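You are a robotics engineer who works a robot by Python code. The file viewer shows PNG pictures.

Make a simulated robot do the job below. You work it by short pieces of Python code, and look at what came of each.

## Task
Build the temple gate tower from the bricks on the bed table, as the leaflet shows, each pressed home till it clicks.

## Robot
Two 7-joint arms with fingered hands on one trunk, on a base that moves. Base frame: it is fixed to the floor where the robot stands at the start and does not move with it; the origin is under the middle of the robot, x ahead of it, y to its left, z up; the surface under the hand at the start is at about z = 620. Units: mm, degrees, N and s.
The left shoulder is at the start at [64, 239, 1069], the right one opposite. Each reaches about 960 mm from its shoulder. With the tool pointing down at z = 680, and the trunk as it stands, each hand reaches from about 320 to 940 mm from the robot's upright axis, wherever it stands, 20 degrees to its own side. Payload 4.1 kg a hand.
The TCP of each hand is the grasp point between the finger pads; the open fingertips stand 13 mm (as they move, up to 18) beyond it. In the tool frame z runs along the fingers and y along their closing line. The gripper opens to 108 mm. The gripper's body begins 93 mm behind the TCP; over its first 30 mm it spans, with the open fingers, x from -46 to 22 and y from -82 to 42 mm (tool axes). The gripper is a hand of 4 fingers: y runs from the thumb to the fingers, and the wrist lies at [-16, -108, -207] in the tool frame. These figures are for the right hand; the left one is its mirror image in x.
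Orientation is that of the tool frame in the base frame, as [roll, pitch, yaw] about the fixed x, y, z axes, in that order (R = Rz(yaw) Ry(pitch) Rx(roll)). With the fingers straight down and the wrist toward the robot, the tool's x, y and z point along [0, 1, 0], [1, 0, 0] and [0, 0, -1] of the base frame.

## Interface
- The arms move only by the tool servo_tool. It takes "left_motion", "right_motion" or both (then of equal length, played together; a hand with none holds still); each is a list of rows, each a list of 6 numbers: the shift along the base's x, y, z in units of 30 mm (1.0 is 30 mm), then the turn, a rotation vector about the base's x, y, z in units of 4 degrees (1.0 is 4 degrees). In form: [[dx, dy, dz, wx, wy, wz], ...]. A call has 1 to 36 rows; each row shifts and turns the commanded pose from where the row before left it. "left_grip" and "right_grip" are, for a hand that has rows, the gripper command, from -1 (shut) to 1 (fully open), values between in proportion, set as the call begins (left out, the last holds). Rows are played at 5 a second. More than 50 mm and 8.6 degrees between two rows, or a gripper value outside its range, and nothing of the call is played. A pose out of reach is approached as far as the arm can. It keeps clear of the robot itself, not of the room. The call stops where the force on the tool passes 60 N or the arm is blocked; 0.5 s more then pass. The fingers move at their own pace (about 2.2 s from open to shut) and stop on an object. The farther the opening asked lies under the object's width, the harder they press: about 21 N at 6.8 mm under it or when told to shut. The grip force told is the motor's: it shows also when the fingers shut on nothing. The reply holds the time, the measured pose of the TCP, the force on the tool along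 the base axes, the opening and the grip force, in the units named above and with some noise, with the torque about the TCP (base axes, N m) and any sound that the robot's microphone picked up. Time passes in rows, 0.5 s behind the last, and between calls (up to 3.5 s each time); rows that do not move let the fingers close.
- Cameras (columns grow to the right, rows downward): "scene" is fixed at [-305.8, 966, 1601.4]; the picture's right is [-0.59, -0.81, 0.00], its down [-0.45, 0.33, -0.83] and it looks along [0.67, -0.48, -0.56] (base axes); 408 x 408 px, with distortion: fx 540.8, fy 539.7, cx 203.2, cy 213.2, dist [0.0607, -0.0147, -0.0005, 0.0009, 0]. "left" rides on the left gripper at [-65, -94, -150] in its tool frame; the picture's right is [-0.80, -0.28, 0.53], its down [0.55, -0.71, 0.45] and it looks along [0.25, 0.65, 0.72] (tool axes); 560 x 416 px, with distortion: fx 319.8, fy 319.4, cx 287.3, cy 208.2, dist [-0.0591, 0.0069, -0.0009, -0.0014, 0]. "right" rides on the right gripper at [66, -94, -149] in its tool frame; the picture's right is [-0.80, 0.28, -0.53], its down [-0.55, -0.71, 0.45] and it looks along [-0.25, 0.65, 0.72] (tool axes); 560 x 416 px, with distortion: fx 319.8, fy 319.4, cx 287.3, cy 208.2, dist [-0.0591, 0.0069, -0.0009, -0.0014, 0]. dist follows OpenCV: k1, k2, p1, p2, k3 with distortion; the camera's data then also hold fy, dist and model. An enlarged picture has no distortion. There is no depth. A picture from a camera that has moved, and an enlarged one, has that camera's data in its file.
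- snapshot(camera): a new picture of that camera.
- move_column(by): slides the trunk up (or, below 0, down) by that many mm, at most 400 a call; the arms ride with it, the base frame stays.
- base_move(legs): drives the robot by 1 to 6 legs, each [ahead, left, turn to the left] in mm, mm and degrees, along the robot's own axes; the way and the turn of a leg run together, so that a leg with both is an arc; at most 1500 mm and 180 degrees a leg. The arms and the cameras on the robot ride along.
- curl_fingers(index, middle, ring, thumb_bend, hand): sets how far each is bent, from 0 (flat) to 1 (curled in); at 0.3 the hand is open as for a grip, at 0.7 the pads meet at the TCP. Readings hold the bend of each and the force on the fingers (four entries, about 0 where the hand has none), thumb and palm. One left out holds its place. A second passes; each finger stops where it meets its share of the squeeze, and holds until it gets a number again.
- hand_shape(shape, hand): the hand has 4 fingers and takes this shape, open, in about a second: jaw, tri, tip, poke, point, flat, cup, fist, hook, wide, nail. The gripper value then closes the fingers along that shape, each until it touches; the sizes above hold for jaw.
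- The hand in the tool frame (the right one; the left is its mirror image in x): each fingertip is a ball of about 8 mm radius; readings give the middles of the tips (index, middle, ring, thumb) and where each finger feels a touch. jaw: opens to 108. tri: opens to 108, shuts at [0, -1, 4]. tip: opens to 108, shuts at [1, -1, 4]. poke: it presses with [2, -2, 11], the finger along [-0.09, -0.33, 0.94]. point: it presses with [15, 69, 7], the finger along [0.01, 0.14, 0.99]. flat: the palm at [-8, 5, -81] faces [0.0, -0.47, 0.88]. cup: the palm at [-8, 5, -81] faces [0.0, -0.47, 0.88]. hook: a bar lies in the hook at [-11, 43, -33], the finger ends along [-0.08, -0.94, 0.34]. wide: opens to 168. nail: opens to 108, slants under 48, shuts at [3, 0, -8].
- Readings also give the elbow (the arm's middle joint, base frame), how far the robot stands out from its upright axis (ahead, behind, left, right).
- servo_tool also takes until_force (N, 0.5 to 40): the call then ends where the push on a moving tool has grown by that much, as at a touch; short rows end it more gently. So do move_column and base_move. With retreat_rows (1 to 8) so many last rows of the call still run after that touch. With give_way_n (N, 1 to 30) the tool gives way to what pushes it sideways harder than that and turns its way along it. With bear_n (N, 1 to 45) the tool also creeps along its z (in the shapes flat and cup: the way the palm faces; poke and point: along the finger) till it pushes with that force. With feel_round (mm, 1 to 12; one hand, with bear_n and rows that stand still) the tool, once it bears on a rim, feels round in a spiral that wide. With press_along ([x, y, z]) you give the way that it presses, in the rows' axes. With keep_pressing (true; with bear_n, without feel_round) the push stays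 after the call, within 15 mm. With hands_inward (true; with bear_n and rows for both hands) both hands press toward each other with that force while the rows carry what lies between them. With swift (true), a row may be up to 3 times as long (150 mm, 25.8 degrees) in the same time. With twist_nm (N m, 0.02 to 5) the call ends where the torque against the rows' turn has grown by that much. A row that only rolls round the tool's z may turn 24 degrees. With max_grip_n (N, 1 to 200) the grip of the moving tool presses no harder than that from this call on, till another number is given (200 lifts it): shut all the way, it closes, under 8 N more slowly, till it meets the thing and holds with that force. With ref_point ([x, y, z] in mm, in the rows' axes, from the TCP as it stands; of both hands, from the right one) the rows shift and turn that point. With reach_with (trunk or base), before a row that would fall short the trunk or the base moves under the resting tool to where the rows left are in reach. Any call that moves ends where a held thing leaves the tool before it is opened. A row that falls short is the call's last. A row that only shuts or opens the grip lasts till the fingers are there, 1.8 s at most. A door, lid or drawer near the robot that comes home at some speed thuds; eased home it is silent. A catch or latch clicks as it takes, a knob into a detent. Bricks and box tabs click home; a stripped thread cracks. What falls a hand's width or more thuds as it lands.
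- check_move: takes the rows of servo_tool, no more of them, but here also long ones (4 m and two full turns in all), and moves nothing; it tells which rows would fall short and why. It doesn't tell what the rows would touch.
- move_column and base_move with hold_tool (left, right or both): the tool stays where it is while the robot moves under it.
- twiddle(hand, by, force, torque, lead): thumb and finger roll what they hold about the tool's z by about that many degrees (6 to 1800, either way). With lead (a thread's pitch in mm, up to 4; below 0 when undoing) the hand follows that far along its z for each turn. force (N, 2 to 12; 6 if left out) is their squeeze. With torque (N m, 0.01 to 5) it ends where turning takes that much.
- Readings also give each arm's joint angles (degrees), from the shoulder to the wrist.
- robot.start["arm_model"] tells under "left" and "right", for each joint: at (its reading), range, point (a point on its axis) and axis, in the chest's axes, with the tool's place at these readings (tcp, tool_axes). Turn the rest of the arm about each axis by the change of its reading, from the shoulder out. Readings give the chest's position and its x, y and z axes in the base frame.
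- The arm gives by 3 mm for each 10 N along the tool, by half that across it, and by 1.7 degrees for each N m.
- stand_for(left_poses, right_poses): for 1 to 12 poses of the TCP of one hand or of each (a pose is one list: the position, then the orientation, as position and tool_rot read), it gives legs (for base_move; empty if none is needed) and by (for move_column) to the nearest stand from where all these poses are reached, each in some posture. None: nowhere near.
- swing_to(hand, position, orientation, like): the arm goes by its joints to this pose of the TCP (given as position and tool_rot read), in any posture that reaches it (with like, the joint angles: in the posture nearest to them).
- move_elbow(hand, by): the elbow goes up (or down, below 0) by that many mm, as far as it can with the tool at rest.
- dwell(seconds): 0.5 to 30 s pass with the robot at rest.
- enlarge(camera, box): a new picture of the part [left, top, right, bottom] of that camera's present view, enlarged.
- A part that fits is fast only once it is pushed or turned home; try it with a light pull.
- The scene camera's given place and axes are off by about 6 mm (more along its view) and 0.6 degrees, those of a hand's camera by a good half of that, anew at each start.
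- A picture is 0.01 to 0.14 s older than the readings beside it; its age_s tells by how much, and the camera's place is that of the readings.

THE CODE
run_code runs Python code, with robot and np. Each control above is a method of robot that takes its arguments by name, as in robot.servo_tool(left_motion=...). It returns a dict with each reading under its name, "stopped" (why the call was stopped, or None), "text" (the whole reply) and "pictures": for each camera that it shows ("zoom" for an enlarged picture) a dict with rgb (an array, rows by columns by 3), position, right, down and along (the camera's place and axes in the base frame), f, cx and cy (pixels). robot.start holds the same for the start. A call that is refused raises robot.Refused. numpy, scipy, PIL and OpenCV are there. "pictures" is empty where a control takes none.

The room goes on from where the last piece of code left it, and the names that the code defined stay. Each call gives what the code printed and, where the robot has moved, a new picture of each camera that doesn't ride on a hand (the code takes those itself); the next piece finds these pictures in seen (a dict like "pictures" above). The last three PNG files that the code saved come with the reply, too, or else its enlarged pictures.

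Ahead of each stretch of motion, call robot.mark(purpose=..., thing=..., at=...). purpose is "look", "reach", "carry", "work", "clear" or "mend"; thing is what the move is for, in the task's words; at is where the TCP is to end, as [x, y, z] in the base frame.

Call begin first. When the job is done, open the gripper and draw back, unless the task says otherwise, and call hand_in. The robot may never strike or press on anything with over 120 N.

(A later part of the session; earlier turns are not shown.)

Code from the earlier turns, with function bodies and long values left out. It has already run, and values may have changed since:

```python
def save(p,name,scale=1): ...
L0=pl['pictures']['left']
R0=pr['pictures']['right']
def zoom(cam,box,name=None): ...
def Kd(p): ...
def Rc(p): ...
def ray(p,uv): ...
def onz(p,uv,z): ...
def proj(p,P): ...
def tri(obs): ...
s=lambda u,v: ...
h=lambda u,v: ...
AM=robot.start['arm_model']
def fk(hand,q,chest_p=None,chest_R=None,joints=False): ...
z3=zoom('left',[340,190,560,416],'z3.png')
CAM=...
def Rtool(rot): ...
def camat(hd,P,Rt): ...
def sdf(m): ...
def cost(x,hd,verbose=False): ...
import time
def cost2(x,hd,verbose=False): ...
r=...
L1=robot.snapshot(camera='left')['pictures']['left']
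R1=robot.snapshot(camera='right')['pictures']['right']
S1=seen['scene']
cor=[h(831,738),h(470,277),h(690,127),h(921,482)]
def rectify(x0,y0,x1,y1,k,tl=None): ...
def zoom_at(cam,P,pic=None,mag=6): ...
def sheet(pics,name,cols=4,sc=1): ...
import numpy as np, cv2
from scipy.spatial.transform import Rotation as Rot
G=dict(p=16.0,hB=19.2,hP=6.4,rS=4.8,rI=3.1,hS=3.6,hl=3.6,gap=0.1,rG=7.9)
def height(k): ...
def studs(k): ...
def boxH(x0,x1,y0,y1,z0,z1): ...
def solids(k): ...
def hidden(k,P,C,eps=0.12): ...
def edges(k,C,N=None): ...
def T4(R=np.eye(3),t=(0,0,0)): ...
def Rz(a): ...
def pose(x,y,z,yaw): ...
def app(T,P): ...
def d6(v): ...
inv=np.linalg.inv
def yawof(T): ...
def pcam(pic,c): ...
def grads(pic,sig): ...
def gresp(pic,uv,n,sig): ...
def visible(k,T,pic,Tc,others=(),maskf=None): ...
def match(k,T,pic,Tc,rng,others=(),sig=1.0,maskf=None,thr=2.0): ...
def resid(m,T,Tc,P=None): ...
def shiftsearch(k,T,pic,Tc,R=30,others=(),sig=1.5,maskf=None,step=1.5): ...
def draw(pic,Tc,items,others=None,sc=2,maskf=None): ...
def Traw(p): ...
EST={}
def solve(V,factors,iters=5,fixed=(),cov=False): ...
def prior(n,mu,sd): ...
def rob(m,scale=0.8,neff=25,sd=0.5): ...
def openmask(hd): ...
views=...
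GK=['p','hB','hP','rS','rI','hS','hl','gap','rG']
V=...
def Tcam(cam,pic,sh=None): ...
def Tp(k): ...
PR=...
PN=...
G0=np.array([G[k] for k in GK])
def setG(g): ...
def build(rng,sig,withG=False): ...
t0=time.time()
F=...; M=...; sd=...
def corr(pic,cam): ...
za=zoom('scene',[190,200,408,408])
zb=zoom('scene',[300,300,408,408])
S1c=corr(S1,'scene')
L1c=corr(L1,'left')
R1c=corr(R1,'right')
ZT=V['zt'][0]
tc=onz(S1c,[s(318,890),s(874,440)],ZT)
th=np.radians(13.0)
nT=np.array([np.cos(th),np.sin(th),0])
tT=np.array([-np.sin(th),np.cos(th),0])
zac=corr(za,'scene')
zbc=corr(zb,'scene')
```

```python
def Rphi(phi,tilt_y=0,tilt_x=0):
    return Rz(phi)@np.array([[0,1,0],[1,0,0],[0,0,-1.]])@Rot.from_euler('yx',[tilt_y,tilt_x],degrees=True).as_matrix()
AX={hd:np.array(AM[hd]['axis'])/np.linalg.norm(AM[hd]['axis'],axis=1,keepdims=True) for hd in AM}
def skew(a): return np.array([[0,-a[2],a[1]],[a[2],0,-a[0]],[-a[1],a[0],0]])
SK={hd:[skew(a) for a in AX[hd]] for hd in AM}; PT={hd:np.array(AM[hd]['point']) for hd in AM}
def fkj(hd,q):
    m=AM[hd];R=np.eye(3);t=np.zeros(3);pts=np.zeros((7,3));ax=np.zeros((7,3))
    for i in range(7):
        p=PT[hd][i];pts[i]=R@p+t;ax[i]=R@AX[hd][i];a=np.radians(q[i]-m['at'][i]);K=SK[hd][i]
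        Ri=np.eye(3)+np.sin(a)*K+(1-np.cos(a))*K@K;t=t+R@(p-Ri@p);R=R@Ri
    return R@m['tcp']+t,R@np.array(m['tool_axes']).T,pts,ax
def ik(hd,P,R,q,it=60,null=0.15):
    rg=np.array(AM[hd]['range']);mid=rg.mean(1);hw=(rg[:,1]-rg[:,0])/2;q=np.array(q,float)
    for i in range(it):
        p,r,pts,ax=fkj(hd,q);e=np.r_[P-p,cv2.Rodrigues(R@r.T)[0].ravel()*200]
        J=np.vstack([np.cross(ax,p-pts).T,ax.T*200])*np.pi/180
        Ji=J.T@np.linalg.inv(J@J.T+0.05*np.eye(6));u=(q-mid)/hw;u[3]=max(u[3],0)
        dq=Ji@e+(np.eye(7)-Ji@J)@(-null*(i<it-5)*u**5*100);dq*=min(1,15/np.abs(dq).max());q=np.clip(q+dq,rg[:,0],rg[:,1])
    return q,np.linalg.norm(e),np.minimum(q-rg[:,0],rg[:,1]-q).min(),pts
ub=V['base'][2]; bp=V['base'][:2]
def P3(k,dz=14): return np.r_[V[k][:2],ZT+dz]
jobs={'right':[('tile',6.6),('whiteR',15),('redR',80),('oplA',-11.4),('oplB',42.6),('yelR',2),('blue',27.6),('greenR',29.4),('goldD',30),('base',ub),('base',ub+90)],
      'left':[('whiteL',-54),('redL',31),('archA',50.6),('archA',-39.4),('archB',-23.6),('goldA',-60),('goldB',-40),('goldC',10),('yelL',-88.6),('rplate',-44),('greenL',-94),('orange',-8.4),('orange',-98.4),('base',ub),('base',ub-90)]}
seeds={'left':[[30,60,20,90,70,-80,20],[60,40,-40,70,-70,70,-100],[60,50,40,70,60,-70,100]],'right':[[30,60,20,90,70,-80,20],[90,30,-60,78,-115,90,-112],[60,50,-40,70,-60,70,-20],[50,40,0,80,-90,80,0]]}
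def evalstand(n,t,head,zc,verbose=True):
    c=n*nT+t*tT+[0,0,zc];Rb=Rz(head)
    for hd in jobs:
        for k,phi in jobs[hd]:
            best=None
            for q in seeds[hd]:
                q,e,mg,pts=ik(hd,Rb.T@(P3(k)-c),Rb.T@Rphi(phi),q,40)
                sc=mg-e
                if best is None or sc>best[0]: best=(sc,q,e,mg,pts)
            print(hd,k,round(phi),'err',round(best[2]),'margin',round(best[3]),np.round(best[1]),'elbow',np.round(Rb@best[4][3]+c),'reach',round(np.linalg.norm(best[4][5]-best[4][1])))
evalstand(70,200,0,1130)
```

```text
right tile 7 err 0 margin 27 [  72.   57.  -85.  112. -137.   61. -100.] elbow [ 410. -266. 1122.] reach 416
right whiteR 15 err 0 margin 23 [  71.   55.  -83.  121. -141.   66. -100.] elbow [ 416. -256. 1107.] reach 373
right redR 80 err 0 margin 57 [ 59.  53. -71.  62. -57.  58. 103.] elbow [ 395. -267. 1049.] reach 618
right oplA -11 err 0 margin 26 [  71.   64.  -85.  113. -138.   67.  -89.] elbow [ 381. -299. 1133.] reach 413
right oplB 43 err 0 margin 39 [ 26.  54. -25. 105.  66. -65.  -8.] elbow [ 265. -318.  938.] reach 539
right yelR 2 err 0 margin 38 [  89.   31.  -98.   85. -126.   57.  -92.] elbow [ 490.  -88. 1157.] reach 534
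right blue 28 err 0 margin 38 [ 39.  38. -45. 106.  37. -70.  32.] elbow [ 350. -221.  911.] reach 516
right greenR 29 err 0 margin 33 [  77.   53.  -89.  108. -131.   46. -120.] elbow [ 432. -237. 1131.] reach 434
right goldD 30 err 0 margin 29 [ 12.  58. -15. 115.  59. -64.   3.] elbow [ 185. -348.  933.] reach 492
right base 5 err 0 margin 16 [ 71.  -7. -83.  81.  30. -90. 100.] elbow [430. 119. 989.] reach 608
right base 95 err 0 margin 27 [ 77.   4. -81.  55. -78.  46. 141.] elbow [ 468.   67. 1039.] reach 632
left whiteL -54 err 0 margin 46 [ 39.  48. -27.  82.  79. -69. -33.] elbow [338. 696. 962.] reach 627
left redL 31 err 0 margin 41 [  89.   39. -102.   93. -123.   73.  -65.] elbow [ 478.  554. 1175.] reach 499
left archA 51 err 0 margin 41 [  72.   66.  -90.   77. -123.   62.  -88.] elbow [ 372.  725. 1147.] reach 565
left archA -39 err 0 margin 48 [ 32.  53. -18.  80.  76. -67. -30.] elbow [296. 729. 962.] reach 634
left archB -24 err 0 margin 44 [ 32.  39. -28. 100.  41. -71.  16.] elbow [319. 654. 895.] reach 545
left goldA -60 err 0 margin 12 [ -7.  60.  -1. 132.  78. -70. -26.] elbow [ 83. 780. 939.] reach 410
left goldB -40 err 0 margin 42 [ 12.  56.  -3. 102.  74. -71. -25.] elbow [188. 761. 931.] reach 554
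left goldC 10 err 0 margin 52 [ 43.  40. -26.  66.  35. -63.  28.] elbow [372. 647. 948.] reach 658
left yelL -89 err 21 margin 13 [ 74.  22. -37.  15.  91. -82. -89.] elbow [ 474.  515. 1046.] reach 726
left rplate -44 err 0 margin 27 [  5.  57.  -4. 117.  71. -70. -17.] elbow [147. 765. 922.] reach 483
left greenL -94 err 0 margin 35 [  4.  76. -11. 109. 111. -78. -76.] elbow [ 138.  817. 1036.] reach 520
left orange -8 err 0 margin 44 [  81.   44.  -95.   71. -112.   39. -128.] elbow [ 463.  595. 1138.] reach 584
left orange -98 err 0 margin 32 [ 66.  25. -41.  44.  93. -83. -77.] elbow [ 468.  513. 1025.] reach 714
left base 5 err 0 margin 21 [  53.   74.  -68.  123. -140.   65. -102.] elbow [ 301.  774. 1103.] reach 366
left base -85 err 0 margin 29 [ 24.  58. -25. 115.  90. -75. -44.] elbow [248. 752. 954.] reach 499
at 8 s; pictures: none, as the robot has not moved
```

```python
LAST=r
def chest(r=None):
    r=r or LAST; return np.array(r['chest position']),np.array(r['chest axes']).T
def tool(hd,r=None):
    r=r or LAST; return T4(Rtool(r[hd+'_tool_rot']),r[hd+'_position'])
def rpy_(R): return [float(v) for v in Rot.from_matrix(R).as_euler('xyz',degrees=True)]
def fl(v): return [float(x) for x in v]
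def show(r,hd):
    print('t',r['t'],'stopped:',r['stopped'],'| pos',r[hd+'_position'],'rot',r[hd+'_tool_rot'],'F',r[hd+'_ft_force'],'M',r[hd+'_moment'],'gap',r[hd+'_finger_gap'],'grip',r[hd+'_grip_force'])
    print('   tips',r[hd+'_fingertips'],'ff',r[hd+'_finger forces'],'q',r[hd+'_joint angles'],'elbow',r[hd+'_elbow'])
    known=set(robot.start.keys())
    for line in r['text'].split('\n'):
        if line.split(':')[0] not in known: print('   >>',line)
c_,R_=chest()
Pw=np.array([505,490,1264.]);qw,e,mg,pts=ik('left',R_.T@(Pw-c_),R_.T@Rphi(-45),[10,60,0,110,75,-80,-20]);print(qw,e,mg,R_@pts[3]+c_)
qn=np.array(LAST['left_joint angles'])
low=1e9
for a in np.linspace(0,1,9):
    P_,Rt_,J=fk('left',qn+(qw-qn)*a,c_,R_,True); print(P_,J[3]); low=min(low,P_[2])
assert e<1 and low>1150
robot.mark(purpose='clear',thing='leaflet',at=fl(Pw))
LAST=robot.swing_to(hand='left',position=fl(Pw),orientation=rpy_(Rphi(-45)),like=fl(qw)); show(LAST,'left')
def shot(cam): return robot.snapshot(camera=cam)['pictures'][cam]
L2=shot('left');save(L2,'l1.png',2)
```

```text
[  0.89  87.21  14.92 113.32 107.09 -70.83 -21.69] 2.2842546258270018e-10 30.675682633805565 [ 107.31  620.8  1395.61]
[ 826.87  209.93 1242.25] [ 476.92  274.49 1394.76]
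[ 821.86  283.02 1225.09] [ 455.75  346.09 1349.03]
[ 797.33  360.98 1217.47] [ 417.65  413.07 1312.07]
[ 756.03  433.02 1218.83] [ 366.53  473.02 1287.95]
[ 704.07  489.77 1228.11] [ 307.51  523.97 1279.38]
[ 648.84  524.98 1242.56] [ 246.42  564.58 1287.41]
[ 596.38  535.96 1257.41] [ 189.21  594.18 1311.32]
[ 549.19  523.21 1266.48] [ 141.36  612.72 1348.68]
[ 505.02  490.   1264.  ] [ 107.31  620.8  1395.61]
t 12.2 stopped: None | pos [505.3, 489.2, 1264.9] rot [179.9, 0.1, 45.0] F [-0.3, 0.1, -0.1] M [-0.01, 0.0, 0.02] gap 107.9 grip 0.0
   tips [[-9.2, 60.8, 3.9], [10.2, 62.1, 2.9], [27.8, 62.1, 0.3], [6.9, -61.6, 2.3]] ff [0.0, 0.1, 0.1, 0.1, 0.1, 0.1] q [1.5, 86.1, 15.3, 114.3, 105.9, -71.8, -20.4] elbow [105.6, 621.6, 1390.5]
at 12 s; pictures: scene, l1.png
```

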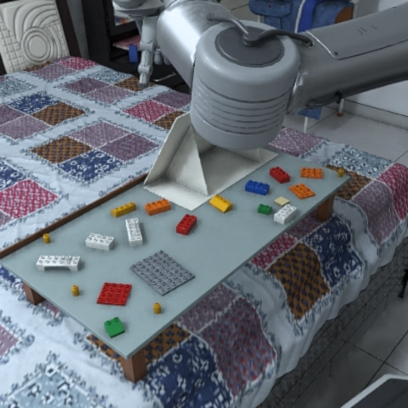

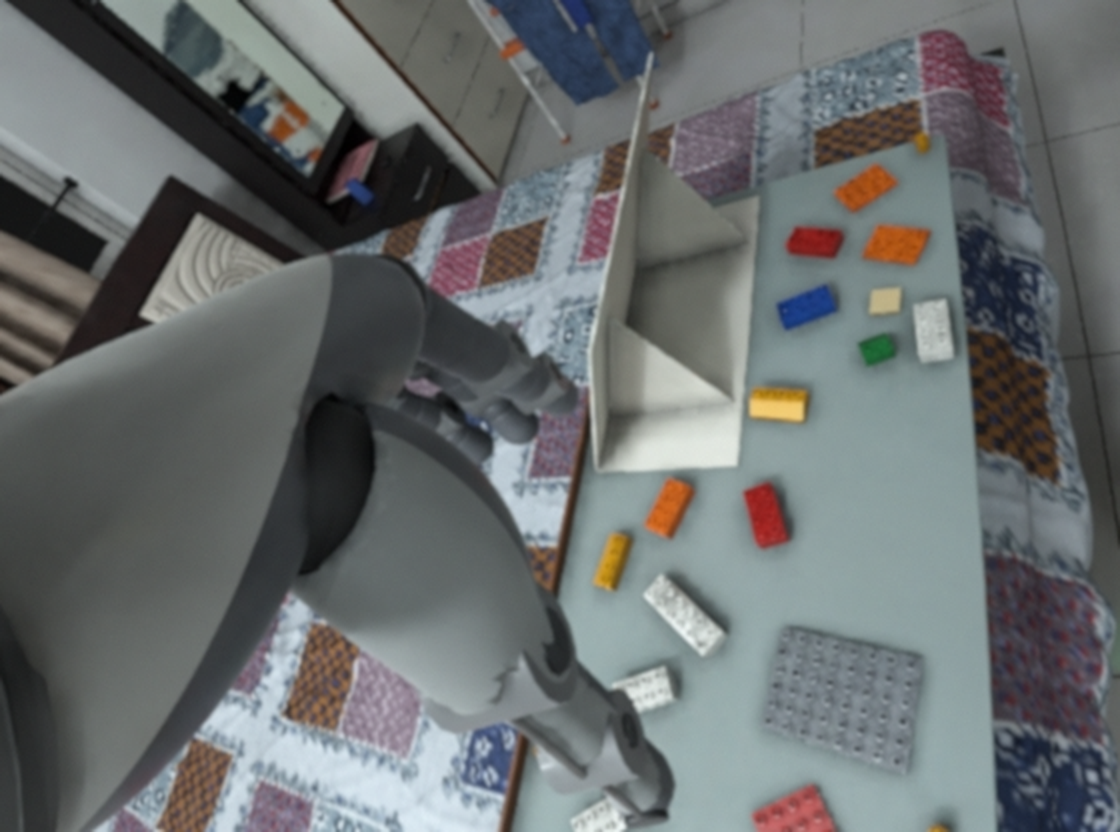

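```python
def addviews(sh,cam,keys,pic=None,mag=6,Ts=None):
    pic=pic or shot(cam); pc=corr(pic,cam); out=[]
    for k in keys:
        T=Tp(k); z=zoom_at(cam,app(T,[0,0,height(k)*0.7]),pc,mag[k] if isinstance(mag,dict) else mag)
        if z is not None: views.append((sh,cam,z,[k])); out.append(z)
    V['n'+sh]=np.zeros(6); return out
addviews('2left','left',['base','archB','redL','yelR','tile','oplB','yelL','orange','redR','blue','whiteR'],L2)
robot.mark(purpose='reach',thing='tan tile',at=[596,56,777])
LAST=robot.base_move(legs=[[10,208,0]],hold_tool='right'); show(LAST,'right'); print(LAST['robot x, y, heading'],LAST['stands out'],LAST['left_position'])
```

```text
t 16.9 stopped: None | pos [657.7, 86.8, 1349.9] rot [-179.9, 0.1, 90.0] F [0.0, -0.1, 0.0] M [0.02, 0.02, 0.02] gap 107.8 grip 0.0
   tips [[9.0, 60.8, 3.7], [-9.8, 61.7, 4.2], [-28.7, 61.9, 0.1], [-6.9, -62.1, 2.2]] ff [0.0, 0.1, 0.0, 0.1, 0.0, 0.0] q [89.2, 56.5, -58.7, 97.2, -109.6, 86.9, -121.3] elbow [412.8, -230.8, 1498.9]
[4.9, 206.7, -0.0] [730.0, 289.0, 693.0, 513.0] [513.9, 697.0, 1263.8]
at 17 s; pictures: scene, 105_zoom.png, 106_zoom.png, 107_zoom.png
```

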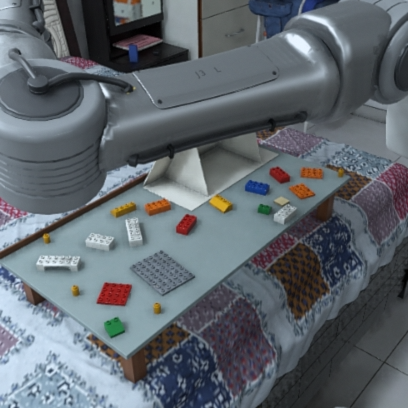

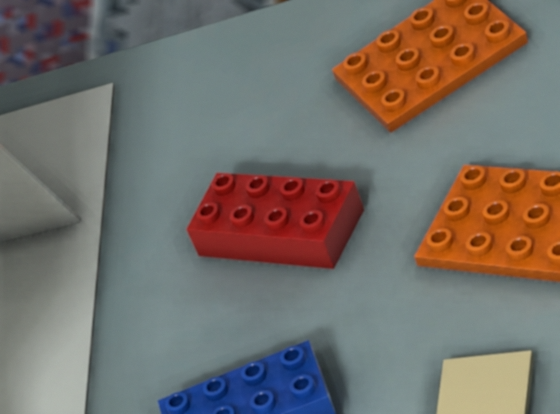

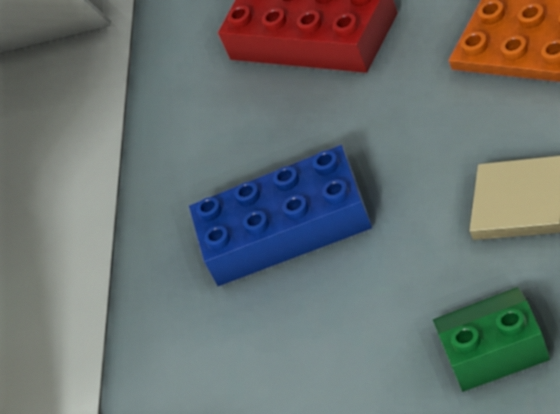

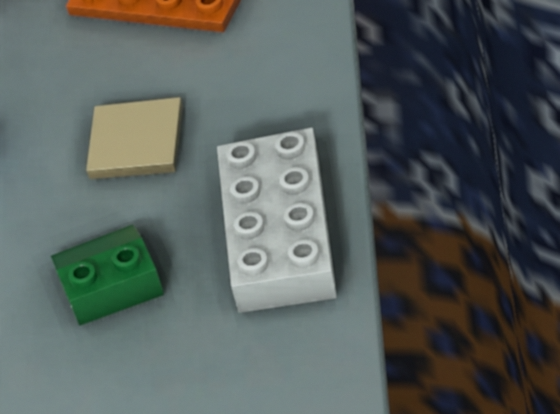

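```python
addviews('3left','left',['base','archB','redL','yelR','tile','rplate','yelL','orange','whiteL','archA','goldA'])
LAST=robot.move_column(by=-280); show(LAST,'right'); show(LAST,'left')
LAST=robot.hand_shape(shape='tri',hand='right'); show(LAST,'right'); print(LAST['right_bend'])
R4=shot('right');L4=shot('left');sheet([L4,R4],'a1.png',2,1.5)
```

```text
t 20.8 stopped: None | pos [656.4, 84.3, 1071.2] rot [-179.9, 0.1, 90.0] F [-0.5, -0.4, 0.4] M [-0.02, 0.0, 0.0] gap 107.8 grip 0.1
   tips [[9.0, 60.8, 3.7], [-9.8, 61.7, 4.2], [-28.7, 61.9, 0.1], [-6.9, -62.1, 2.2]] ff [0.0, 0.0, 0.0, 0.0, 0.0, 0.0] q [89.3, 56.4, -58.8, 97.1, -109.7, 86.8, -121.3] elbow [417.8, -233.3, 1220.3]
t 20.8 stopped: None | pos [514.0, 698.2, 985.3] rot [179.9, 0.2, 45.0] F [-0.5, -0.4, 0.7] M [-0.02, 0.03, -0.02] gap 107.9 grip 0.1
   tips [[-9.2, 60.8, 3.9], [10.2, 62.1, 2.9], [27.8, 62.1, 0.3], [6.9, -61.6, 2.3]] ff [0.1, 0.0, 0.0, 0.0, 0.0, 0.0] q [1.5, 87.5, 15.3, 113.6, 107.4, -71.4, -20.8] elbow [114.3, 829.7, 1113.8]
t 21.7 stopped: None | pos [656.7, 84.2, 1070.7] rot [-179.9, 0.1, 90.0] F [-0.5, -0.6, 0.3] M [0.02, 0.05, -0.01] gap 105.4 grip 0.0
   tips [[9.9, 60.8, 4.3], [-9.8, 61.7, 4.2], [-27.0, -7.7, -54.5], [-6.9, -62.1, 2.2]] ff [0.1, 0.0, 0.1, 0.0, 0.0, 0.0] q [89.2, 56.4, -58.8, 97.1, -109.7, 86.8, -121.3] elbow [417.8, -233.3, 1220.3]
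[0.3, 0.3, 0.92, 0.31]
at 22 s; pictures: scene, a1.png
```

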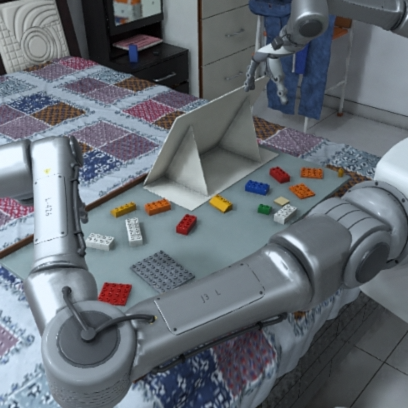

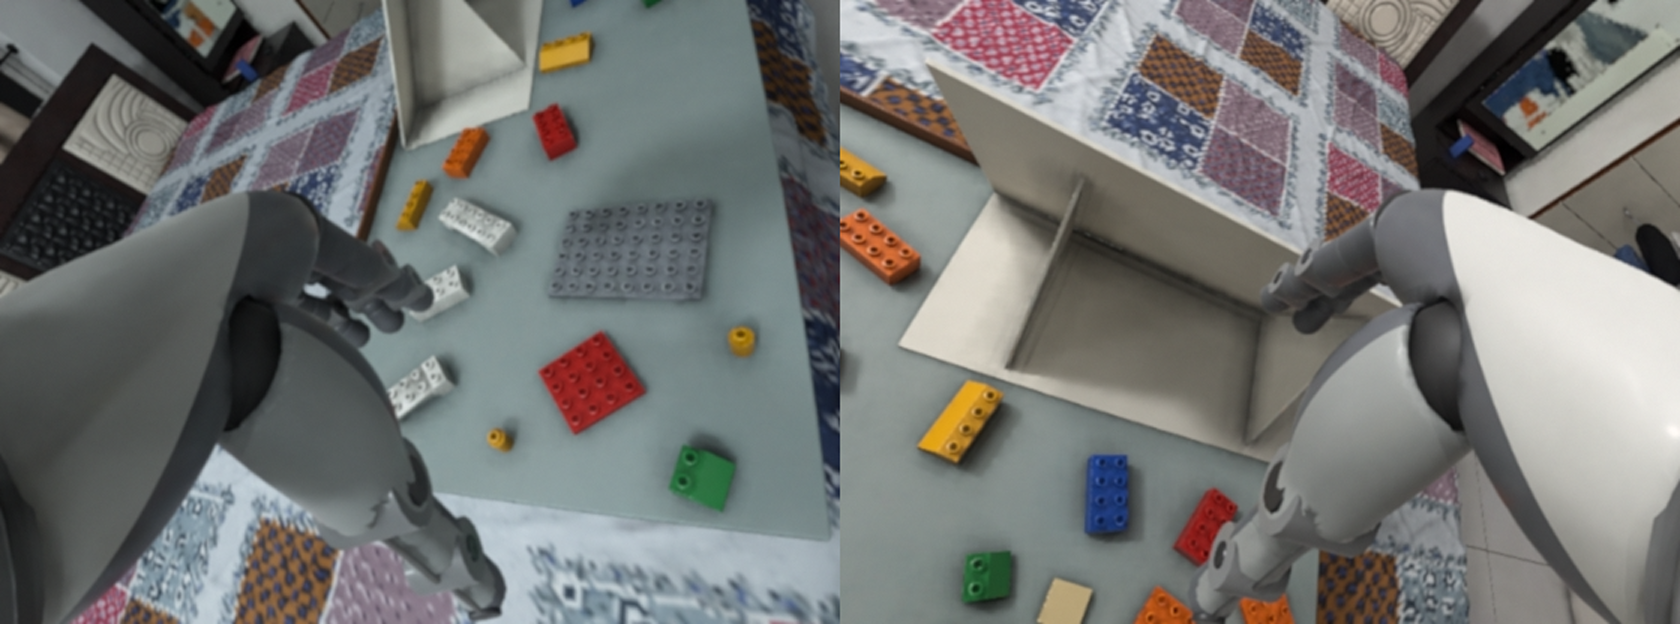

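```python
addviews('4left','left',['base','archB','redL','yelR','rplate','yelL','orange','goldB','goldA','greenL'],L4,mag={k:(4 if k=='base' else 6) for k in EST})
addviews('4right','right',['orange','yelR','blue','greenR','tile'],R4,mag=5)
def bundle(steps=((6,1.5,0),(3,1.0,0),(2,0.8,1)),extra=[]):
    global sd,F,M
    PN=[prior('n'+sh,np.zeros(6),[.4,.4,.4,.06,.06,.06] if 'scene' not in sh else [.01]*3+[.001]*3) for sh in set(v[0] for v in views)]
    for rng_,sig,wg in steps:
        F,M=build(rng_,sig,wg)
        sd=solve(V,F+PR+PN+extra+[prior('G',G0,[.01,1,1,1,1,1,1,.3,1])]+[prior(k,V[k],[100,100,20 if 'gold' not in k else .01]) for k in EST],iters=3,cov=True); setG(V['G'])
        print(rng_,V['zt'],V['G'],np.median(np.abs(np.concatenate([f[1](*[V[n] for n in f[0]]) for f in F]))))
G0=V['G'].copy();G0[0]=16.0
for sh,cam,pic,ks in views[-39:]:
    sc,d=shiftsearch(ks[0],Tp(ks[0]),pic,Tcam(cam,pic),R=24,step=1,sig=1.5,maskf=openmask(cam)); print(sh,ks,round(sc,1),d,end=' | ')
# leaflet stand geometry
Btop=np.array([[751.8,290.5,1030],[846.3,-118.1,1027]]);Bbot=np.array([[899.4,323.7,765],[993.2,-88.7,765]])
L2c=corr(L2,'left');R4c=corr(R4,'right')
print('\nribs',onz(L2c,[h(733,403),h(744,244)],ZT+2),tri([(L2c,h(612,319)),(R4c,((1082-840)/1.5,180/1.5))]))
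```

```text
0left ['base', 'rplate', 'goldA'] 2.3 [0. 0.] | 0right ['yelR', 'blue', 'greenR', 'tile'] 3.1 [-1.  1.] | 2left ['base'] 3.3 [1. 5.] | 2left ['archB'] 3.2 [-1.  5.] | 2left ['redL'] 3.0 [-1.  4.] | 2left ['yelR'] 3.4 [-1.  3.] | 2left ['tile'] 3.5 [-3.  3.] | 2left ['oplB'] 3.0 [-3.  3.] | 2left ['yelL'] 3.2 [-2.  5.] | 2left ['orange'] 3.2 [-1.  4.] | 2left ['redR'] 2.9 [-3.  3.] | 2left ['blue'] 2.8 [-2.  3.] | 2left ['whiteR'] 3.1 [-1.  3.] | 3left ['base'] 3.1 [ 5. -2.] | 3left ['archB'] 3.1 [ 4. -1.] | 3left ['redL'] 3.1 [ 3. -2.] | 3left ['yelR'] 3.3 [ 3. -2.] | 3left ['tile'] 3.4 [ 1. -2.] | 3left ['rplate'] 3.2 [ 6. -2.] | 3left ['yelL'] 3.2 [ 3. -1.] | 3left ['orange'] 3.1 [ 3. -1.] | 3left ['whiteL'] 3.1 [ 4. -1.] | 3left ['archA'] 3.0 [ 5. -1.] | 3left ['goldA'] 3.4 [ 6. -3.] | 4left ['base'] 2.9 [6. 3.] | 4left ['archB'] 3.1 [5. 5.] | 4left ['redL'] 3.2 [5. 4.] | 4left ['yelR'] 3.3 [4. 4.] | 4left ['rplate'] 3.2 [11.  6.] | 4left ['yelL'] 3.4 [4. 4.] | 4left ['orange'] 3.3 [4. 4.] | 4left ['goldB'] 3.2 [10.  8.] | 4left ['goldA'] 3.1 [14.  6.] | 4left ['greenL'] 2.7 [17.  8.] | 4right ['orange'] 3.3 [-2.  3.] | 4right ['yelR'] 3.3 [-1.  3.] | 4right ['blue'] 3.2 [1. 4.] | 4right ['greenR'] 3.1 [0. 5.] | 4right ['tile'] 3.5 [1. 4.] | 
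ribs [[742.49 205.33 765.08]
 [803.16 -39.79 765.08]] (array([800.7 , 215.83, 964.32]), [array([-0.6, -0.2]), array([-0.7,  1. ])])
at 22 s; pictures: 139_zoom.png, 140_zoom.png, 141_zoom.png
```

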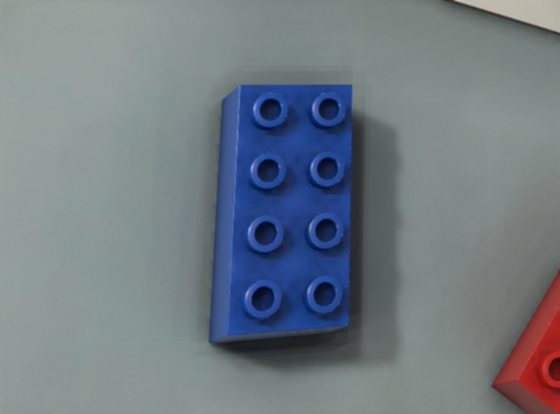

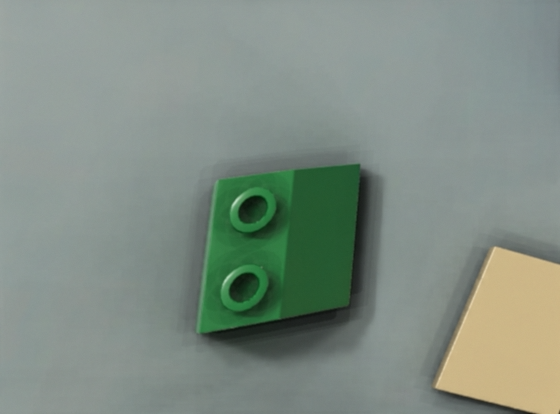

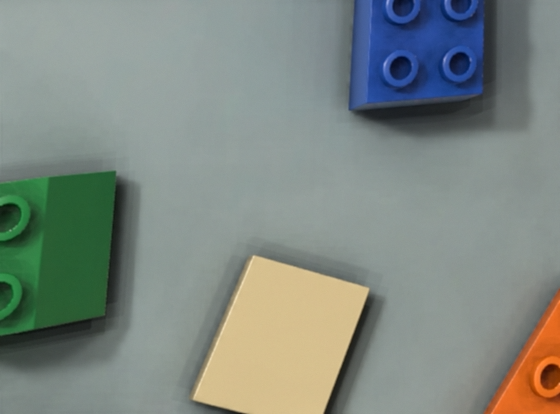

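```python
bundle(((12,2.0,0),(6,1.5,0),(3,1.0,0),(2,0.8,1),(2,0.8,1)))
for n in V:
    if n[0] in 'cnz' or n in('base','tile'): print(n,V[n],sd.get(n))
# clearance model of the stand
def tri_pts(A,B,C,n=12): return np.array([A+(B-A)*i/n+(C-A)*j/n for i in range(n+1) for j in range(n+1-i)])
board=np.array([Bbot[0]+(Bbot[1]-Bbot[0])*a+(Btop[0]-Bbot[0])*b for a in np.linspace(0,1,43) for b in np.linspace(0,1,31)])
ribs=[]
for A in (np.array([742.5,205.3,765]),np.array([803.2,-39.8,765])):
    ribs.append(tri_pts(A,A+nT*(949-A@nT),A+np.array([58.2,10.5,199.3]),22))
from scipy.spatial import cKDTree
STAND=cKDTree(np.vstack([board]+ribs))
def handballs(hd,half=61):
    # spheres (tool frame, right hand) that cover hand, camera and wrist
    B=[[0,half,5,18],[0,half+8,-25,20],[0,max(half*0.6+22,45),-55,24],[0,-half,4,9],[0,-half-6,-25,13],[0,-max(half*0.5+25,45),-55,17],[-10,25,-85,38],[-10,-40,-105,42],[-12,-50,-140,48],[66,-94,-149,28],[-16,-80,-170,50],[-16,-108,-207,68]]
    B=np.array(B,float)
    if hd=='left': B[:,0]*=-1
    return B
def clear(hd,T,half=61):
    B=handballs(hd,half);return (STAND.query(app(T,B[:,:3]))[0]-B[:,3]).min()
c_,R_=chest();qn=np.array(LAST['right_joint angles'])
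Ph=np.r_[V['tile'][:2],ZT+110]
for seed in ([40,50,-40,80,90,-70,-40],[60,50,-70,70,120,-60,-80]):
    qw,e,mg,pts=ik('right',R_.T@(Ph-c_),R_.T@Rphi(96.6),seed);print(qw,e,mg,R_@pts[3]+c_)
    for a in np.linspace(0,1,9):
        P_,Rt_,J=fk('right',qn+(qw-qn)*a,c_,R_,True); print(P_,J[3],round(clear('right',T4(Rt_,P_))))
```

```text
12 [763.05] [16.   18.61  5.82  4.64  2.82  4.29  6.41  0.24  7.58] 1.197231280109596
6 [765.27] [16.   18.61  5.82  4.64  2.82  4.29  6.41  0.24  7.58] 0.507648027480835
3 [766.27] [16.   18.61  5.82  4.64  2.82  4.29  6.41  0.24  7.58] 0.34316659516945675
2 [766.56] [16.01 18.53  5.78  4.63  2.84  4.25  6.31  0.22  7.6 ] 0.30534607800446434
2 [766.96] [16.01 18.55  5.8   4.63  2.84  4.24  6.3   0.23  7.58] 0.29865318394840457
c_scene [-7.91 -2.14  2.74 -0.51 -0.07  0.79] [1.28 0.91 1.35 0.01 0.05 0.04]
c_left [-2.63 -2.7  -2.69 -0.05 -0.12  0.29] [0.79 0.43 1.25 0.04 0.04 0.06]
c_right [ 5.15 -3.02 -1.96  0.07  0.14  0.14] [0.7  0.9  1.32 0.07 0.08 0.06]
zt [766.96] [1.33]
base [543.14 486.33   4.58] [0.4  0.62 0.07]
tile [594.67  58.96   6.66] [0.59 0.67 0.12]
n1scene [-0. -0.  0. -0. -0.  0.] [0.01 0.01 0.01 0.   0.   0.  ]
n1left [-0.31 -0.14 -0.4   0.02 -0.05 -0.02] [0.36 0.39 0.3  0.04 0.05 0.03]
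n1right [ 0.19  0.44 -0.02 -0.01 -0.02 -0.1 ] [0.32 0.33 0.31 0.04 0.04 0.04]
n0left [ 0.25  0.24 -0.08 -0.06 -0.04 -0.03] [0.34 0.31 0.31 0.04 0.04 0.03]
n0right [ 0.1  -0.22 -0.31 -0.02  0.01  0.08] [0.32 0.33 0.3  0.05 0.05 0.04]
n2left [ 0.38 -0.34  0.61 -0.    0.09  0.03] [0.3  0.29 0.25 0.03 0.04 0.03]
n3left [-0.16  0.64  0.06 -0.03 -0.    0.04] [0.3  0.27 0.23 0.03 0.03 0.03]
n4left [-0.21 -0.44 -0.21  0.07 -0.01 -0.01] [0.28 0.26 0.22 0.03 0.03 0.03]
n4right [-0.19 -0.27  0.32  0.04  0.01  0.03] [0.31 0.32 0.28 0.04 0.04 0.04]
[ 58.09  56.05 -49.57 108.32 103.22 -70.36 -39.32] 1.536058642030904e-11 35.677920118315626 [ 376.24 -284.39 1053.85]
[ 655.26   82.05 1072.37] [ 416.81 -233.56 1217.48] 71
[ 576.46  196.91 1098.26] [ 416.82 -240.13 1196.22] 119
[ 533.43  258.79 1199.91] [ 415.35 -246.7  1175.01] 188
[ 570.72  252.08 1310.9 ] [ 412.41 -253.23 1153.93] 237
[ 675.32  194.83 1350.26] [ 408.01 -259.7  1133.09] 235
[ 781.92  125.73 1277.79] [ 402.16 -266.08 1112.57] 173
[ 816.08   78.76 1122.2 ] [ 394.9  -272.34 1092.46] 59
[744.23  62.73 961.96] [ 386.24 -278.45 1072.86] 61
[594.67  58.96 873.08] [ 376.24 -284.39 1053.85] 139
[ 61.95  58.26 -55.37 108.31 106.09 -66.17 -40.45] 2.0737995281145594e-11 35.68718807895307 [ 378.51 -288.03 1077.48]
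[ 655.26   82.05 1072.37] [ 416.81 -233.56 1217.48] 71
[ 575.31  193.7  1096.17] [ 415.94 -240.66 1199.06] 120
[ 531.36  256.11 1194.21] [ 413.92 -247.72 1180.78] 186
[ 567.24  253.98 1302.92] [ 410.75 -254.72 1162.7 ] 232
[ 670.66  202.32 1343.37] [ 406.46 -261.63 1144.88] 230
[ 777.53  135.67 1274.54] [ 401.06 -268.43 1127.38] 170
[ 813.64   86.29 1122.2 ] [ 394.58 -275.11 1110.28] 58
[743.88  65.36 962.63] [ 387.06 -281.65 1093.63] 62
[594.67  58.96 873.08] [ 378.51 -288.03 1077.48] 139
at 22 s; pictures: none, as the robot has not moved
```

```python
ZT=V['zt'][0]
R0T=np.array([[0,1,0],[1,0,0],[0,0,-1.]])
def vec(T,near=None):
    # pose -> x,y,z,phi,tilt_y,tilt_x  (R=Rz(phi) R0 Rx(tx) Ry(ty))
    a=Rot.from_matrix(R0T.T@T[:3,:3]).as_euler('ZXY',degrees=True); v=np.r_[T[:3,3],-a[0],a[2],a[1]]
    if near is not None: v[3]=near+(v[3]-near+180)%360-180
    return v
def unvec(v): return T4(Rphi(v[3],v[4],v[5]),v[:3])
def W(x,y,z,phi,ty=0,tx=0): return np.array([x,y,z,phi,ty,tx],float)
assert np.allclose(vec(unvec(W(1,2,3,40,7,-3))),W(1,2,3,40,7,-3))
def curve(v0,ways,blend=0.5):
    pts=[v0]+[np.array(w,float) for w in ways];out=[pts[0]]
    for i in range(1,len(pts)-1):
        la=np.linalg.norm((pts[i]-pts[i-1])[:3])+1e-6;lb=np.linalg.norm((pts[i+1]-pts[i])[:3])+1e-6
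        a=pts[i]+(pts[i-1]-pts[i])*min(blend,2*lb*blend/la);b=pts[i]+(pts[i+1]-pts[i])*min(blend,2*la*blend/lb)
        out+=[(1-u)**2*a+2*u*(1-u)*pts[i]+u*u*b for u in np.linspace(0,1,21)]
    out.append(pts[-1]);return np.array(out)
def plan(hd,ways,vmax=42,wmax=7.5,n=None,T0=None,blend=0.5,ramp=2.5):
    T0=tool(hd) if T0 is None else T0
    C=curve(vec(T0,ways[0][3]),ways,blend);d=np.diff(C,axis=0)
    ds=np.maximum(np.linalg.norm(d[:,:3],axis=1)/vmax,np.linalg.norm(d[:,3:],axis=1)/wmax)+1e-9;S=np.r_[0,np.cumsum(ds)]
    n=n or int(np.ceil(S[-1]+ramp*min(1,S[-1]/2)))or 1
    k=np.arange(n)+0.5;sp=np.minimum(1,np.minimum(k,n-k)/ramp)
    u=np.cumsum(sp)/sp.sum()*S[-1];vs=np.array([np.interp(u,S,C[:,j]) for j in range(6)]).T
    Ts=[T0]+[unvec(v) for v in vs]
    rows=[fl(np.r_[(b[:3,3]-a[:3,3])/30,Rot.from_matrix(b[:3,:3]@a[:3,:3].T).as_rotvec(degrees=True)/4]) for a,b in zip(Ts[:-1],Ts[1:])]
    return rows,Ts
def check(hd,rows):
    r=robot.check_move(**{hd+'_motion':rows});return r['text']
tx,ty=V['tile'][:2];bx,by,ub=V['base']
rows,Ts=plan('right',[W(tx,ty,ZT+110,96.6)]);print(len(rows),check('right',rows))
rows,Ts=plan('right',[W(tx,ty,ZT+110,6.6),W(bx,by,ZT+60,94.5)]);print(len(rows),check('right',rows))
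rows,Ts=plan('right',[W(tx,ty,ZT+110,6.6),W(bx,by,ZT+60,4.5)]);print(len(rows),check('right',rows))
```

```text
16 right hand would fall short: row 8, 9, 10, 11, 12, 13, 14, 15 (row 8: joint 7 at its end (1 is at the shoulder); short by 8.0 mm and 4.0 degrees; another posture of the arm reaches the last pose; with reach_with the robot looks for a place from which the rows are in reach)
right fingertips at the last pose, as now bent (base frame): [[577.0, 117.0, 874.0], [597.0, 121.0, 874.0], [622.0, 52.0, 933.0], [608.0, -2.0, 876.0]]
18 right hand would fall short: row 14, 15, 16, 17, 18 (row 14: joint 7 at its end (1 is at the shoulder); short by 18.0 mm and 4.0 degrees; another posture of the arm reaches the last pose; with reach_with the robot looks for a place from which the rows are in reach)
right fingertips at the last pose, as now bent (base frame): [[528.0, 546.0, 823.0], [548.0, 549.0, 823.0], [570.0, 479.0, 882.0], [554.0, 426.0, 825.0]]
17 every row is in reach
right fingertips at the last pose, as now bent (base frame): [[603.0, 501.0, 823.0], [605.0, 481.0, 823.0], [536.0, 458.0, 882.0], [482.0, 474.0, 825.0]]
at 22 s; pictures: scene
```

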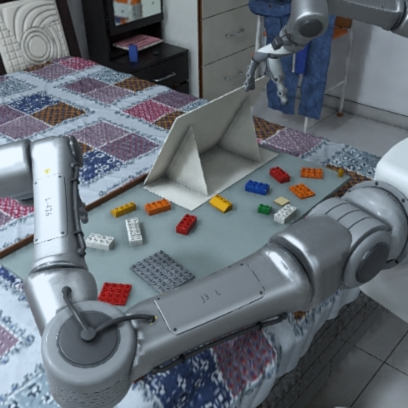

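```python
LOG=[]
def gval(mm): return float(np.clip(2*mm/108-1,-1,1))
def servo(hd,rows,open_=None,quiet=False,**kw):
    global LAST
    a={hd+'_motion':rows}
    if open_ is not None: a[hd+'_grip']=gval(open_)
    LAST=robot.servo_tool(**a,**kw);LOG.append({k:v for k,v in LAST.items() if k!='pictures'})
    if not quiet: show(LAST,hd)
    return LAST
def go(hd,ways,open_=None,chk=True,quiet=False,vmax=42,wmax=7.5,n=None,blend=0.5,**kw):
    rows,Ts=plan(hd,ways,vmax,wmax,n,blend=blend)
    if chk:
        t=check(hd,rows); assert 'every row is in reach' in t,t
        cl=min(clear(hd,T,(open_ or LAST[hd+'_finger_gap'])/2+8) for T in Ts); assert cl>3,('stand clearance',cl)
    return servo(hd,rows,open_,quiet,**kw)
robot.mark(purpose='reach',thing='tan tile',at=fl([tx,ty,ZT+14]))
go('right',[W(535,15,1010,30)],open_=41)
c_,R_=chest();qn=np.array(LAST['right_joint angles']);P0=np.array(LAST['right_position'])
Ph=np.array([545,30,975.])
for seed in ([40,50,-40,80,90,-70,-40],[60,50,-70,70,120,-60,-80]):
    qw,e,mg,pts=ik('right',R_.T@(Ph-c_),R_.T@Rphi(96.6),seed);print(qw,e,mg,R_@pts[3]+c_)
    for a in np.linspace(0,1,9):
        P_,Rt_,J=fk('right',qn+(qw-qn)*a,c_,R_,True); print(P_,J[3],round(clear('right',T4(Rt_,P_))),round(np.linalg.norm(P_-P0)))
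```

```text
t 24.4 stopped: None | pos [534.2, 14.2, 1010.3] rot [-180.0, -0.1, 120.0] F [-0.3, -0.4, -0.6] M [0.07, 0.03, 0.01] gap 41.6 grip 0.1
   tips [[8.7, 28.6, 4.0], [-9.7, 28.6, 4.2], [-27.6, -7.8, -59.2], [-1.9, -28.6, 3.1]] ff [0.1, 0.1, 0.1, 0.0, 0.1, 0.1] q [70.9, 78.8, -51.9, 119.8, -96.0, 65.7, -149.0] elbow [297.6, -352.6, 1187.5]
   >> right joints allow a turn about the tool's z of: [340.0, -10.0]
[ 61.96  66.3  -42.3  118.05 113.71 -74.3  -33.23] 6.971260759333585e-12 25.94625165971847 [ 345.83 -323.25 1112.85]
[ 532.22   11.76 1012.4 ] [ 299.84 -353.02 1184.32] 190 4
[ 473.16  123.23 1095.72] [ 306.81 -349.76 1176.31] 231 151
[ 465.73  169.8  1228.65] [ 313.45 -346.37 1168.  ] 279 277
[ 528.64  149.14 1340.42] [ 319.75 -342.85 1159.41] 300 357
[ 634.83   90.78 1368.66] [ 325.7  -339.19 1150.56] 277 380
[ 725.55   36.27 1296.88] [ 331.29 -335.4  1141.46] 213 345
[ 745.49   13.   1163.52] [ 336.51 -331.48 1132.13] 109 261
[ 675.97   19.33 1037.09] [ 341.36 -327.43 1122.59] 107 144
[545.  30. 975.] [ 345.83 -323.25 1112.85] 211 40
[ 66.45  68.91 -48.8  118.02 116.27 -70.17 -35.12] 8.424819852869556e-12 25.977726697181964 [ 343.07 -326.27 1138.01]
[ 532.22   11.76 1012.4 ] [ 299.84 -353.02 1184.32] 190 4
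[ 471.97  120.76 1093.16] [ 305.81 -350.06 1178.94] 232 149
[ 464.15  168.59 1222.82] [ 311.62 -346.99 1173.43] 276 272
[ 526.7   152.25 1332.82] [ 317.27 -343.81 1167.8 ] 295 351
[ 632.51   98.09 1362.08] [ 322.77 -340.52 1162.06] 272 375
[ 723.38   44.39 1293.25] [ 328.1  -337.12 1156.2 ] 209 342
[ 744.3    18.03 1162.48] [ 333.26 -333.61 1150.24] 108 259
[ 675.93   20.26 1036.86] [ 338.25 -329.99 1144.17] 108 144
[545.  30. 975.] [ 343.07 -326.27 1138.01] 211 40
at 24 s; pictures: scene
```

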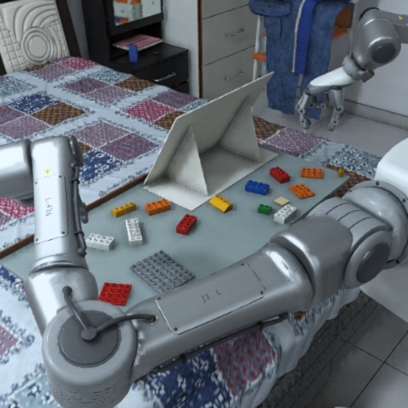

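```python
addviews('5right','right',['tile','greenR','whiteR','blue','yelR','redL'],mag=5)
qw,e,mg,pts=ik('right',R_.T@(Ph-c_),R_.T@Rphi(96.6),[40,50,-40,80,90,-70,-40])
try:
    LAST=robot.swing_to(hand='right',position=fl(Ph),orientation=rpy_(Rphi(96.6)),like=fl(qw)); show(LAST,'right')
except robot.Refused as ex: print('refused',ex)
R6=shot('right');save(R6,'r1.png',2)
```

```text
t 29.2 stopped: None | pos [544.8, 30.1, 973.6] rot [-179.9, -0.3, -173.4] F [-0.2, 0.3, 0.0] M [0.0, 0.02, -0.02] gap 41.6 grip 0.0
   tips [[8.7, 28.6, 4.0], [-9.7, 28.6, 4.2], [-27.6, -7.8, -59.2], [-1.9, -28.6, 3.1]] ff [0.0, 0.1, 0.0, 0.0, 0.0, 0.0] q [60.4, 65.9, -40.4, 118.6, 113.1, -75.3, -32.8] elbow [343.8, -325.0, 1109.9]
at 29 s; pictures: scene, r1.png
```

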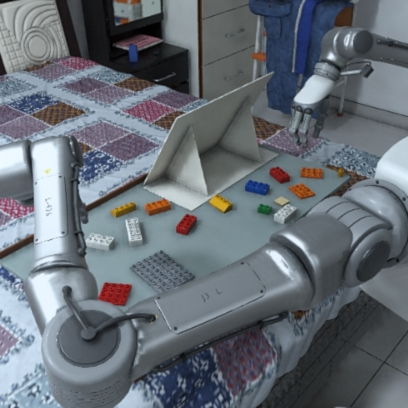

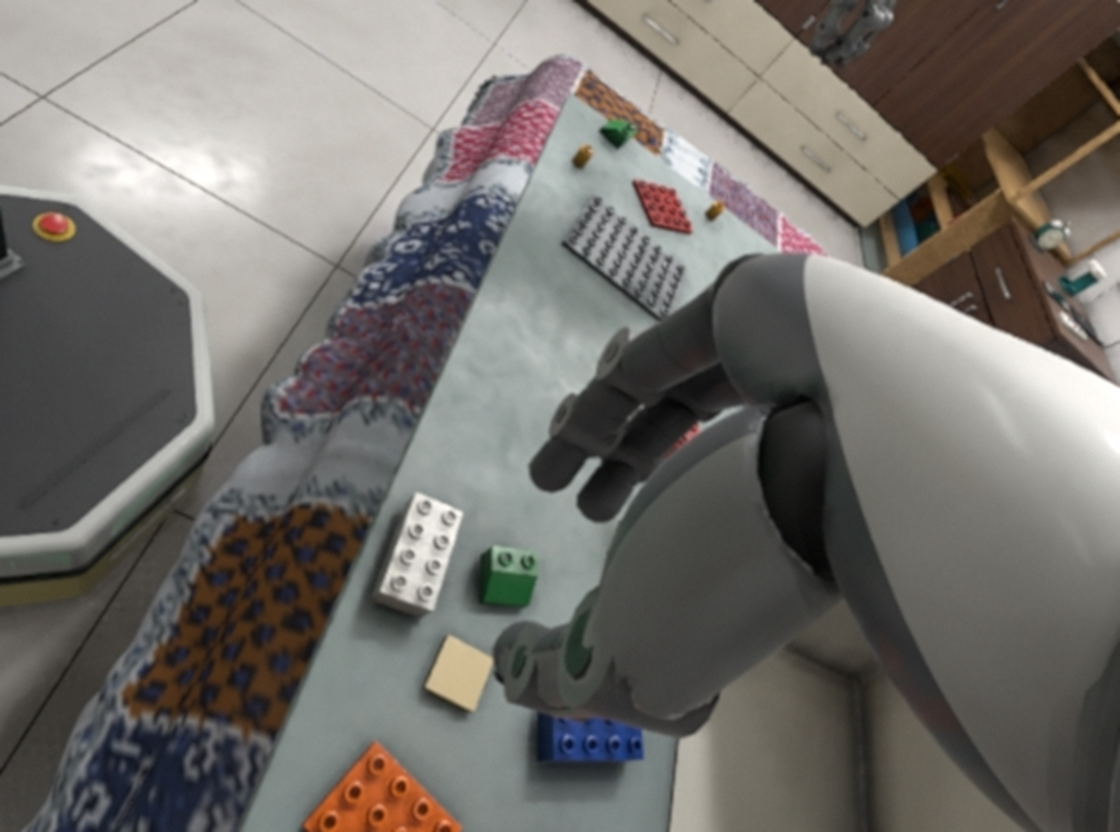

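```python
palmR=np.array([(712,290),(750,250),(815,248),(1125,380),(1125,840),(1020,840),(836,612),(724,705),(685,744),(620,735),(578,690),(580,590),(615,515),(688,432),(735,405),(708,345)])/2.
def handmask(hd,r=None):
    r=r or LAST;m=np.zeros((416,560),np.uint8);poly=palmR.copy()
    if hd=='left': poly[:,0]=567-poly[:,0]
    cv2.fillPoly(m,[np.int32(poly)],1)
    Tc=T4(CAM[hd][1],CAM[hd][0])@d6(V['c_'+hd]);pic=dict(f=319.8,cx=287.3,cy=208.2)
    tips=np.array(r[hd+'_fingertips']);sx=1 if hd=='right' else -1
    for i,(x,y,z) in enumerate(tips):
        if z<-30: continue
        if i<3: ch=[(x,y,z,9),(x,y+(14 if y<45 else 8),z-19,11.5),(x,0.5*y+40,z-42,13),(x,48,-85,14)]
        else: ch=[(x,y,z,10),(x-2*sx,y-9,z-21,12.5),(x-4*sx,0.55*y-30,z-46,17)]
        ch=np.array(ch,float)
        for a,b in zip(ch[:-1],ch[1:]):
            for u in np.linspace(0,1,8):
                p=a+(b-a)*u;c=app(inv(Tc),p[None,:3]);uv=pcam(pic,c)[0]
                cv2.circle(m,(int(round(uv[0])),int(round(uv[1]))),int(round(p[3]*320/c[0,2])),1,-1)
    return m
def hmask(pic,uv,W_,Tc):
    if 'mask' not in pic: return np.ones(len(uv),bool)
    u=(uv[:,0]-pic['cx'])/pic['f']*319.8+287.3; v=(uv[:,1]-pic['cy'])/pic['f']*319.8+208.2
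    return pic['mask'][np.clip(np.round(v).astype(int),0,415),np.clip(np.round(u).astype(int),0,559)]==0
_om=openmask
def openmask(hd):
    f=_om(hd)
    return lambda pic,uv,W_,Tc: hmask(pic,uv,W_,Tc) if 'mask' in pic else f(pic,uv,W_,Tc)
def addviews(sh,cam,keys,pic=None,mag=6):
    pic=pic or shot(cam); pc=corr(pic,cam); out=[]; m=handmask(cam)
    for k in keys:
        T=Tp(k); z=zoom_at(cam,app(T,[0,0,height(k)*0.7]),pc,mag.get(k,6) if isinstance(mag,dict) else mag)
        if z is not None: z['mask']=m; views.append((sh,cam,z,[k])); out.append(z)
    V['n'+sh]=np.zeros(6); return out
m41=handmask('right')
for sh,cam,pic,ks in views:
    if sh=='5right': pic['mask']=m41
addviews('6right','right',['tile','greenR','whiteR','base','rplate','oplA','greenL'],R6,mag={'whiteR':5,'oplA':5})
im=np.asarray(R6['rgb']).copy();cs,_=cv2.findContours(m41,cv2.RETR_LIST,cv2.CHAIN_APPROX_NONE);cv2.drawContours(im,cs,-1,(255,0,0),1)
sheet([im],'a1.png',1,2)
bundle(((14,2.0,0),(7,1.5,0),(3,1.0,0),(2,0.8,0)))
for n in ('c_scene','c_left','c_right','zt','base','tile','n5right','n6right'): print(n,V[n],sd.get(n))
ZT=V['zt'][0];tx,ty,ta=V['tile']
go('right',[W(tx,ty,ZT+75,ta+90),W(tx,ty,ZT+45,ta+90)])
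R7=shot('right');save(R7,'r1.png',2)
```

```text
14 [766.45] [16.   18.61  5.82  4.64  2.82  4.29  6.41  0.24  7.58] 1.1148089084959794
7 [766.43] [16.   18.61  5.82  4.64  2.82  4.29  6.41  0.24  7.58] 0.50214500841454
3 [766.73] [16.   18.61  5.82  4.64  2.82  4.29  6.41  0.24  7.58] 0.3292723592327087
2 [766.77] [16.   18.61  5.82  4.64  2.82  4.29  6.41  0.24  7.58] 0.30612617296973876
c_scene [-6.61 -1.37  3.46 -0.48 -0.12  0.79] [0.93 0.72 0.83 0.01 0.04 0.03]
c_left [-2.34 -2.95 -2.21 -0.06 -0.13  0.27] [0.49 0.36 0.88 0.04 0.03 0.04]
c_right [ 4.68 -3.47 -1.39  0.09  0.2   0.1 ] [0.53 0.62 0.71 0.04 0.04 0.04]
zt [766.77] [0.91]
base [543.28 486.03   4.6 ] [0.31 0.33 0.05]
tile [595.02  58.89   6.76] [0.28 0.32 0.09]
n5right [-0.11 -0.75  1.02 -0.02  0.06 -0.05] [0.29 0.27 0.24 0.04 0.04 0.03]
n6right [-0.14  0.1  -0.29  0.08  0.04  0.08] [0.33 0.33 0.31 0.04 0.04 0.04]
t 31.1 stopped: None | pos [595.5, 59.8, 813.4] rot [-179.9, 0.2, -173.5] F [0.6, 0.1, -0.4] M [0.02, 0.03, -0.01] gap 41.6 grip 0.1
   tips [[8.7, 28.6, 4.0], [-9.7, 28.6, 4.2], [-27.6, -7.8, -59.2], [-1.9, -28.6, 3.1]] ff [0.0, 0.0, 0.0, 0.0, 0.0, 0.0] q [51.9, 53.0, -49.7, 106.6, 97.5, -68.6, -42.5] elbow [365.8, -276.3, 1014.9]
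   >> right joints allow a turn about the tool's z of: [180.0, -150.0]
at 31 s; pictures: scene, a1.png, r1.png
```

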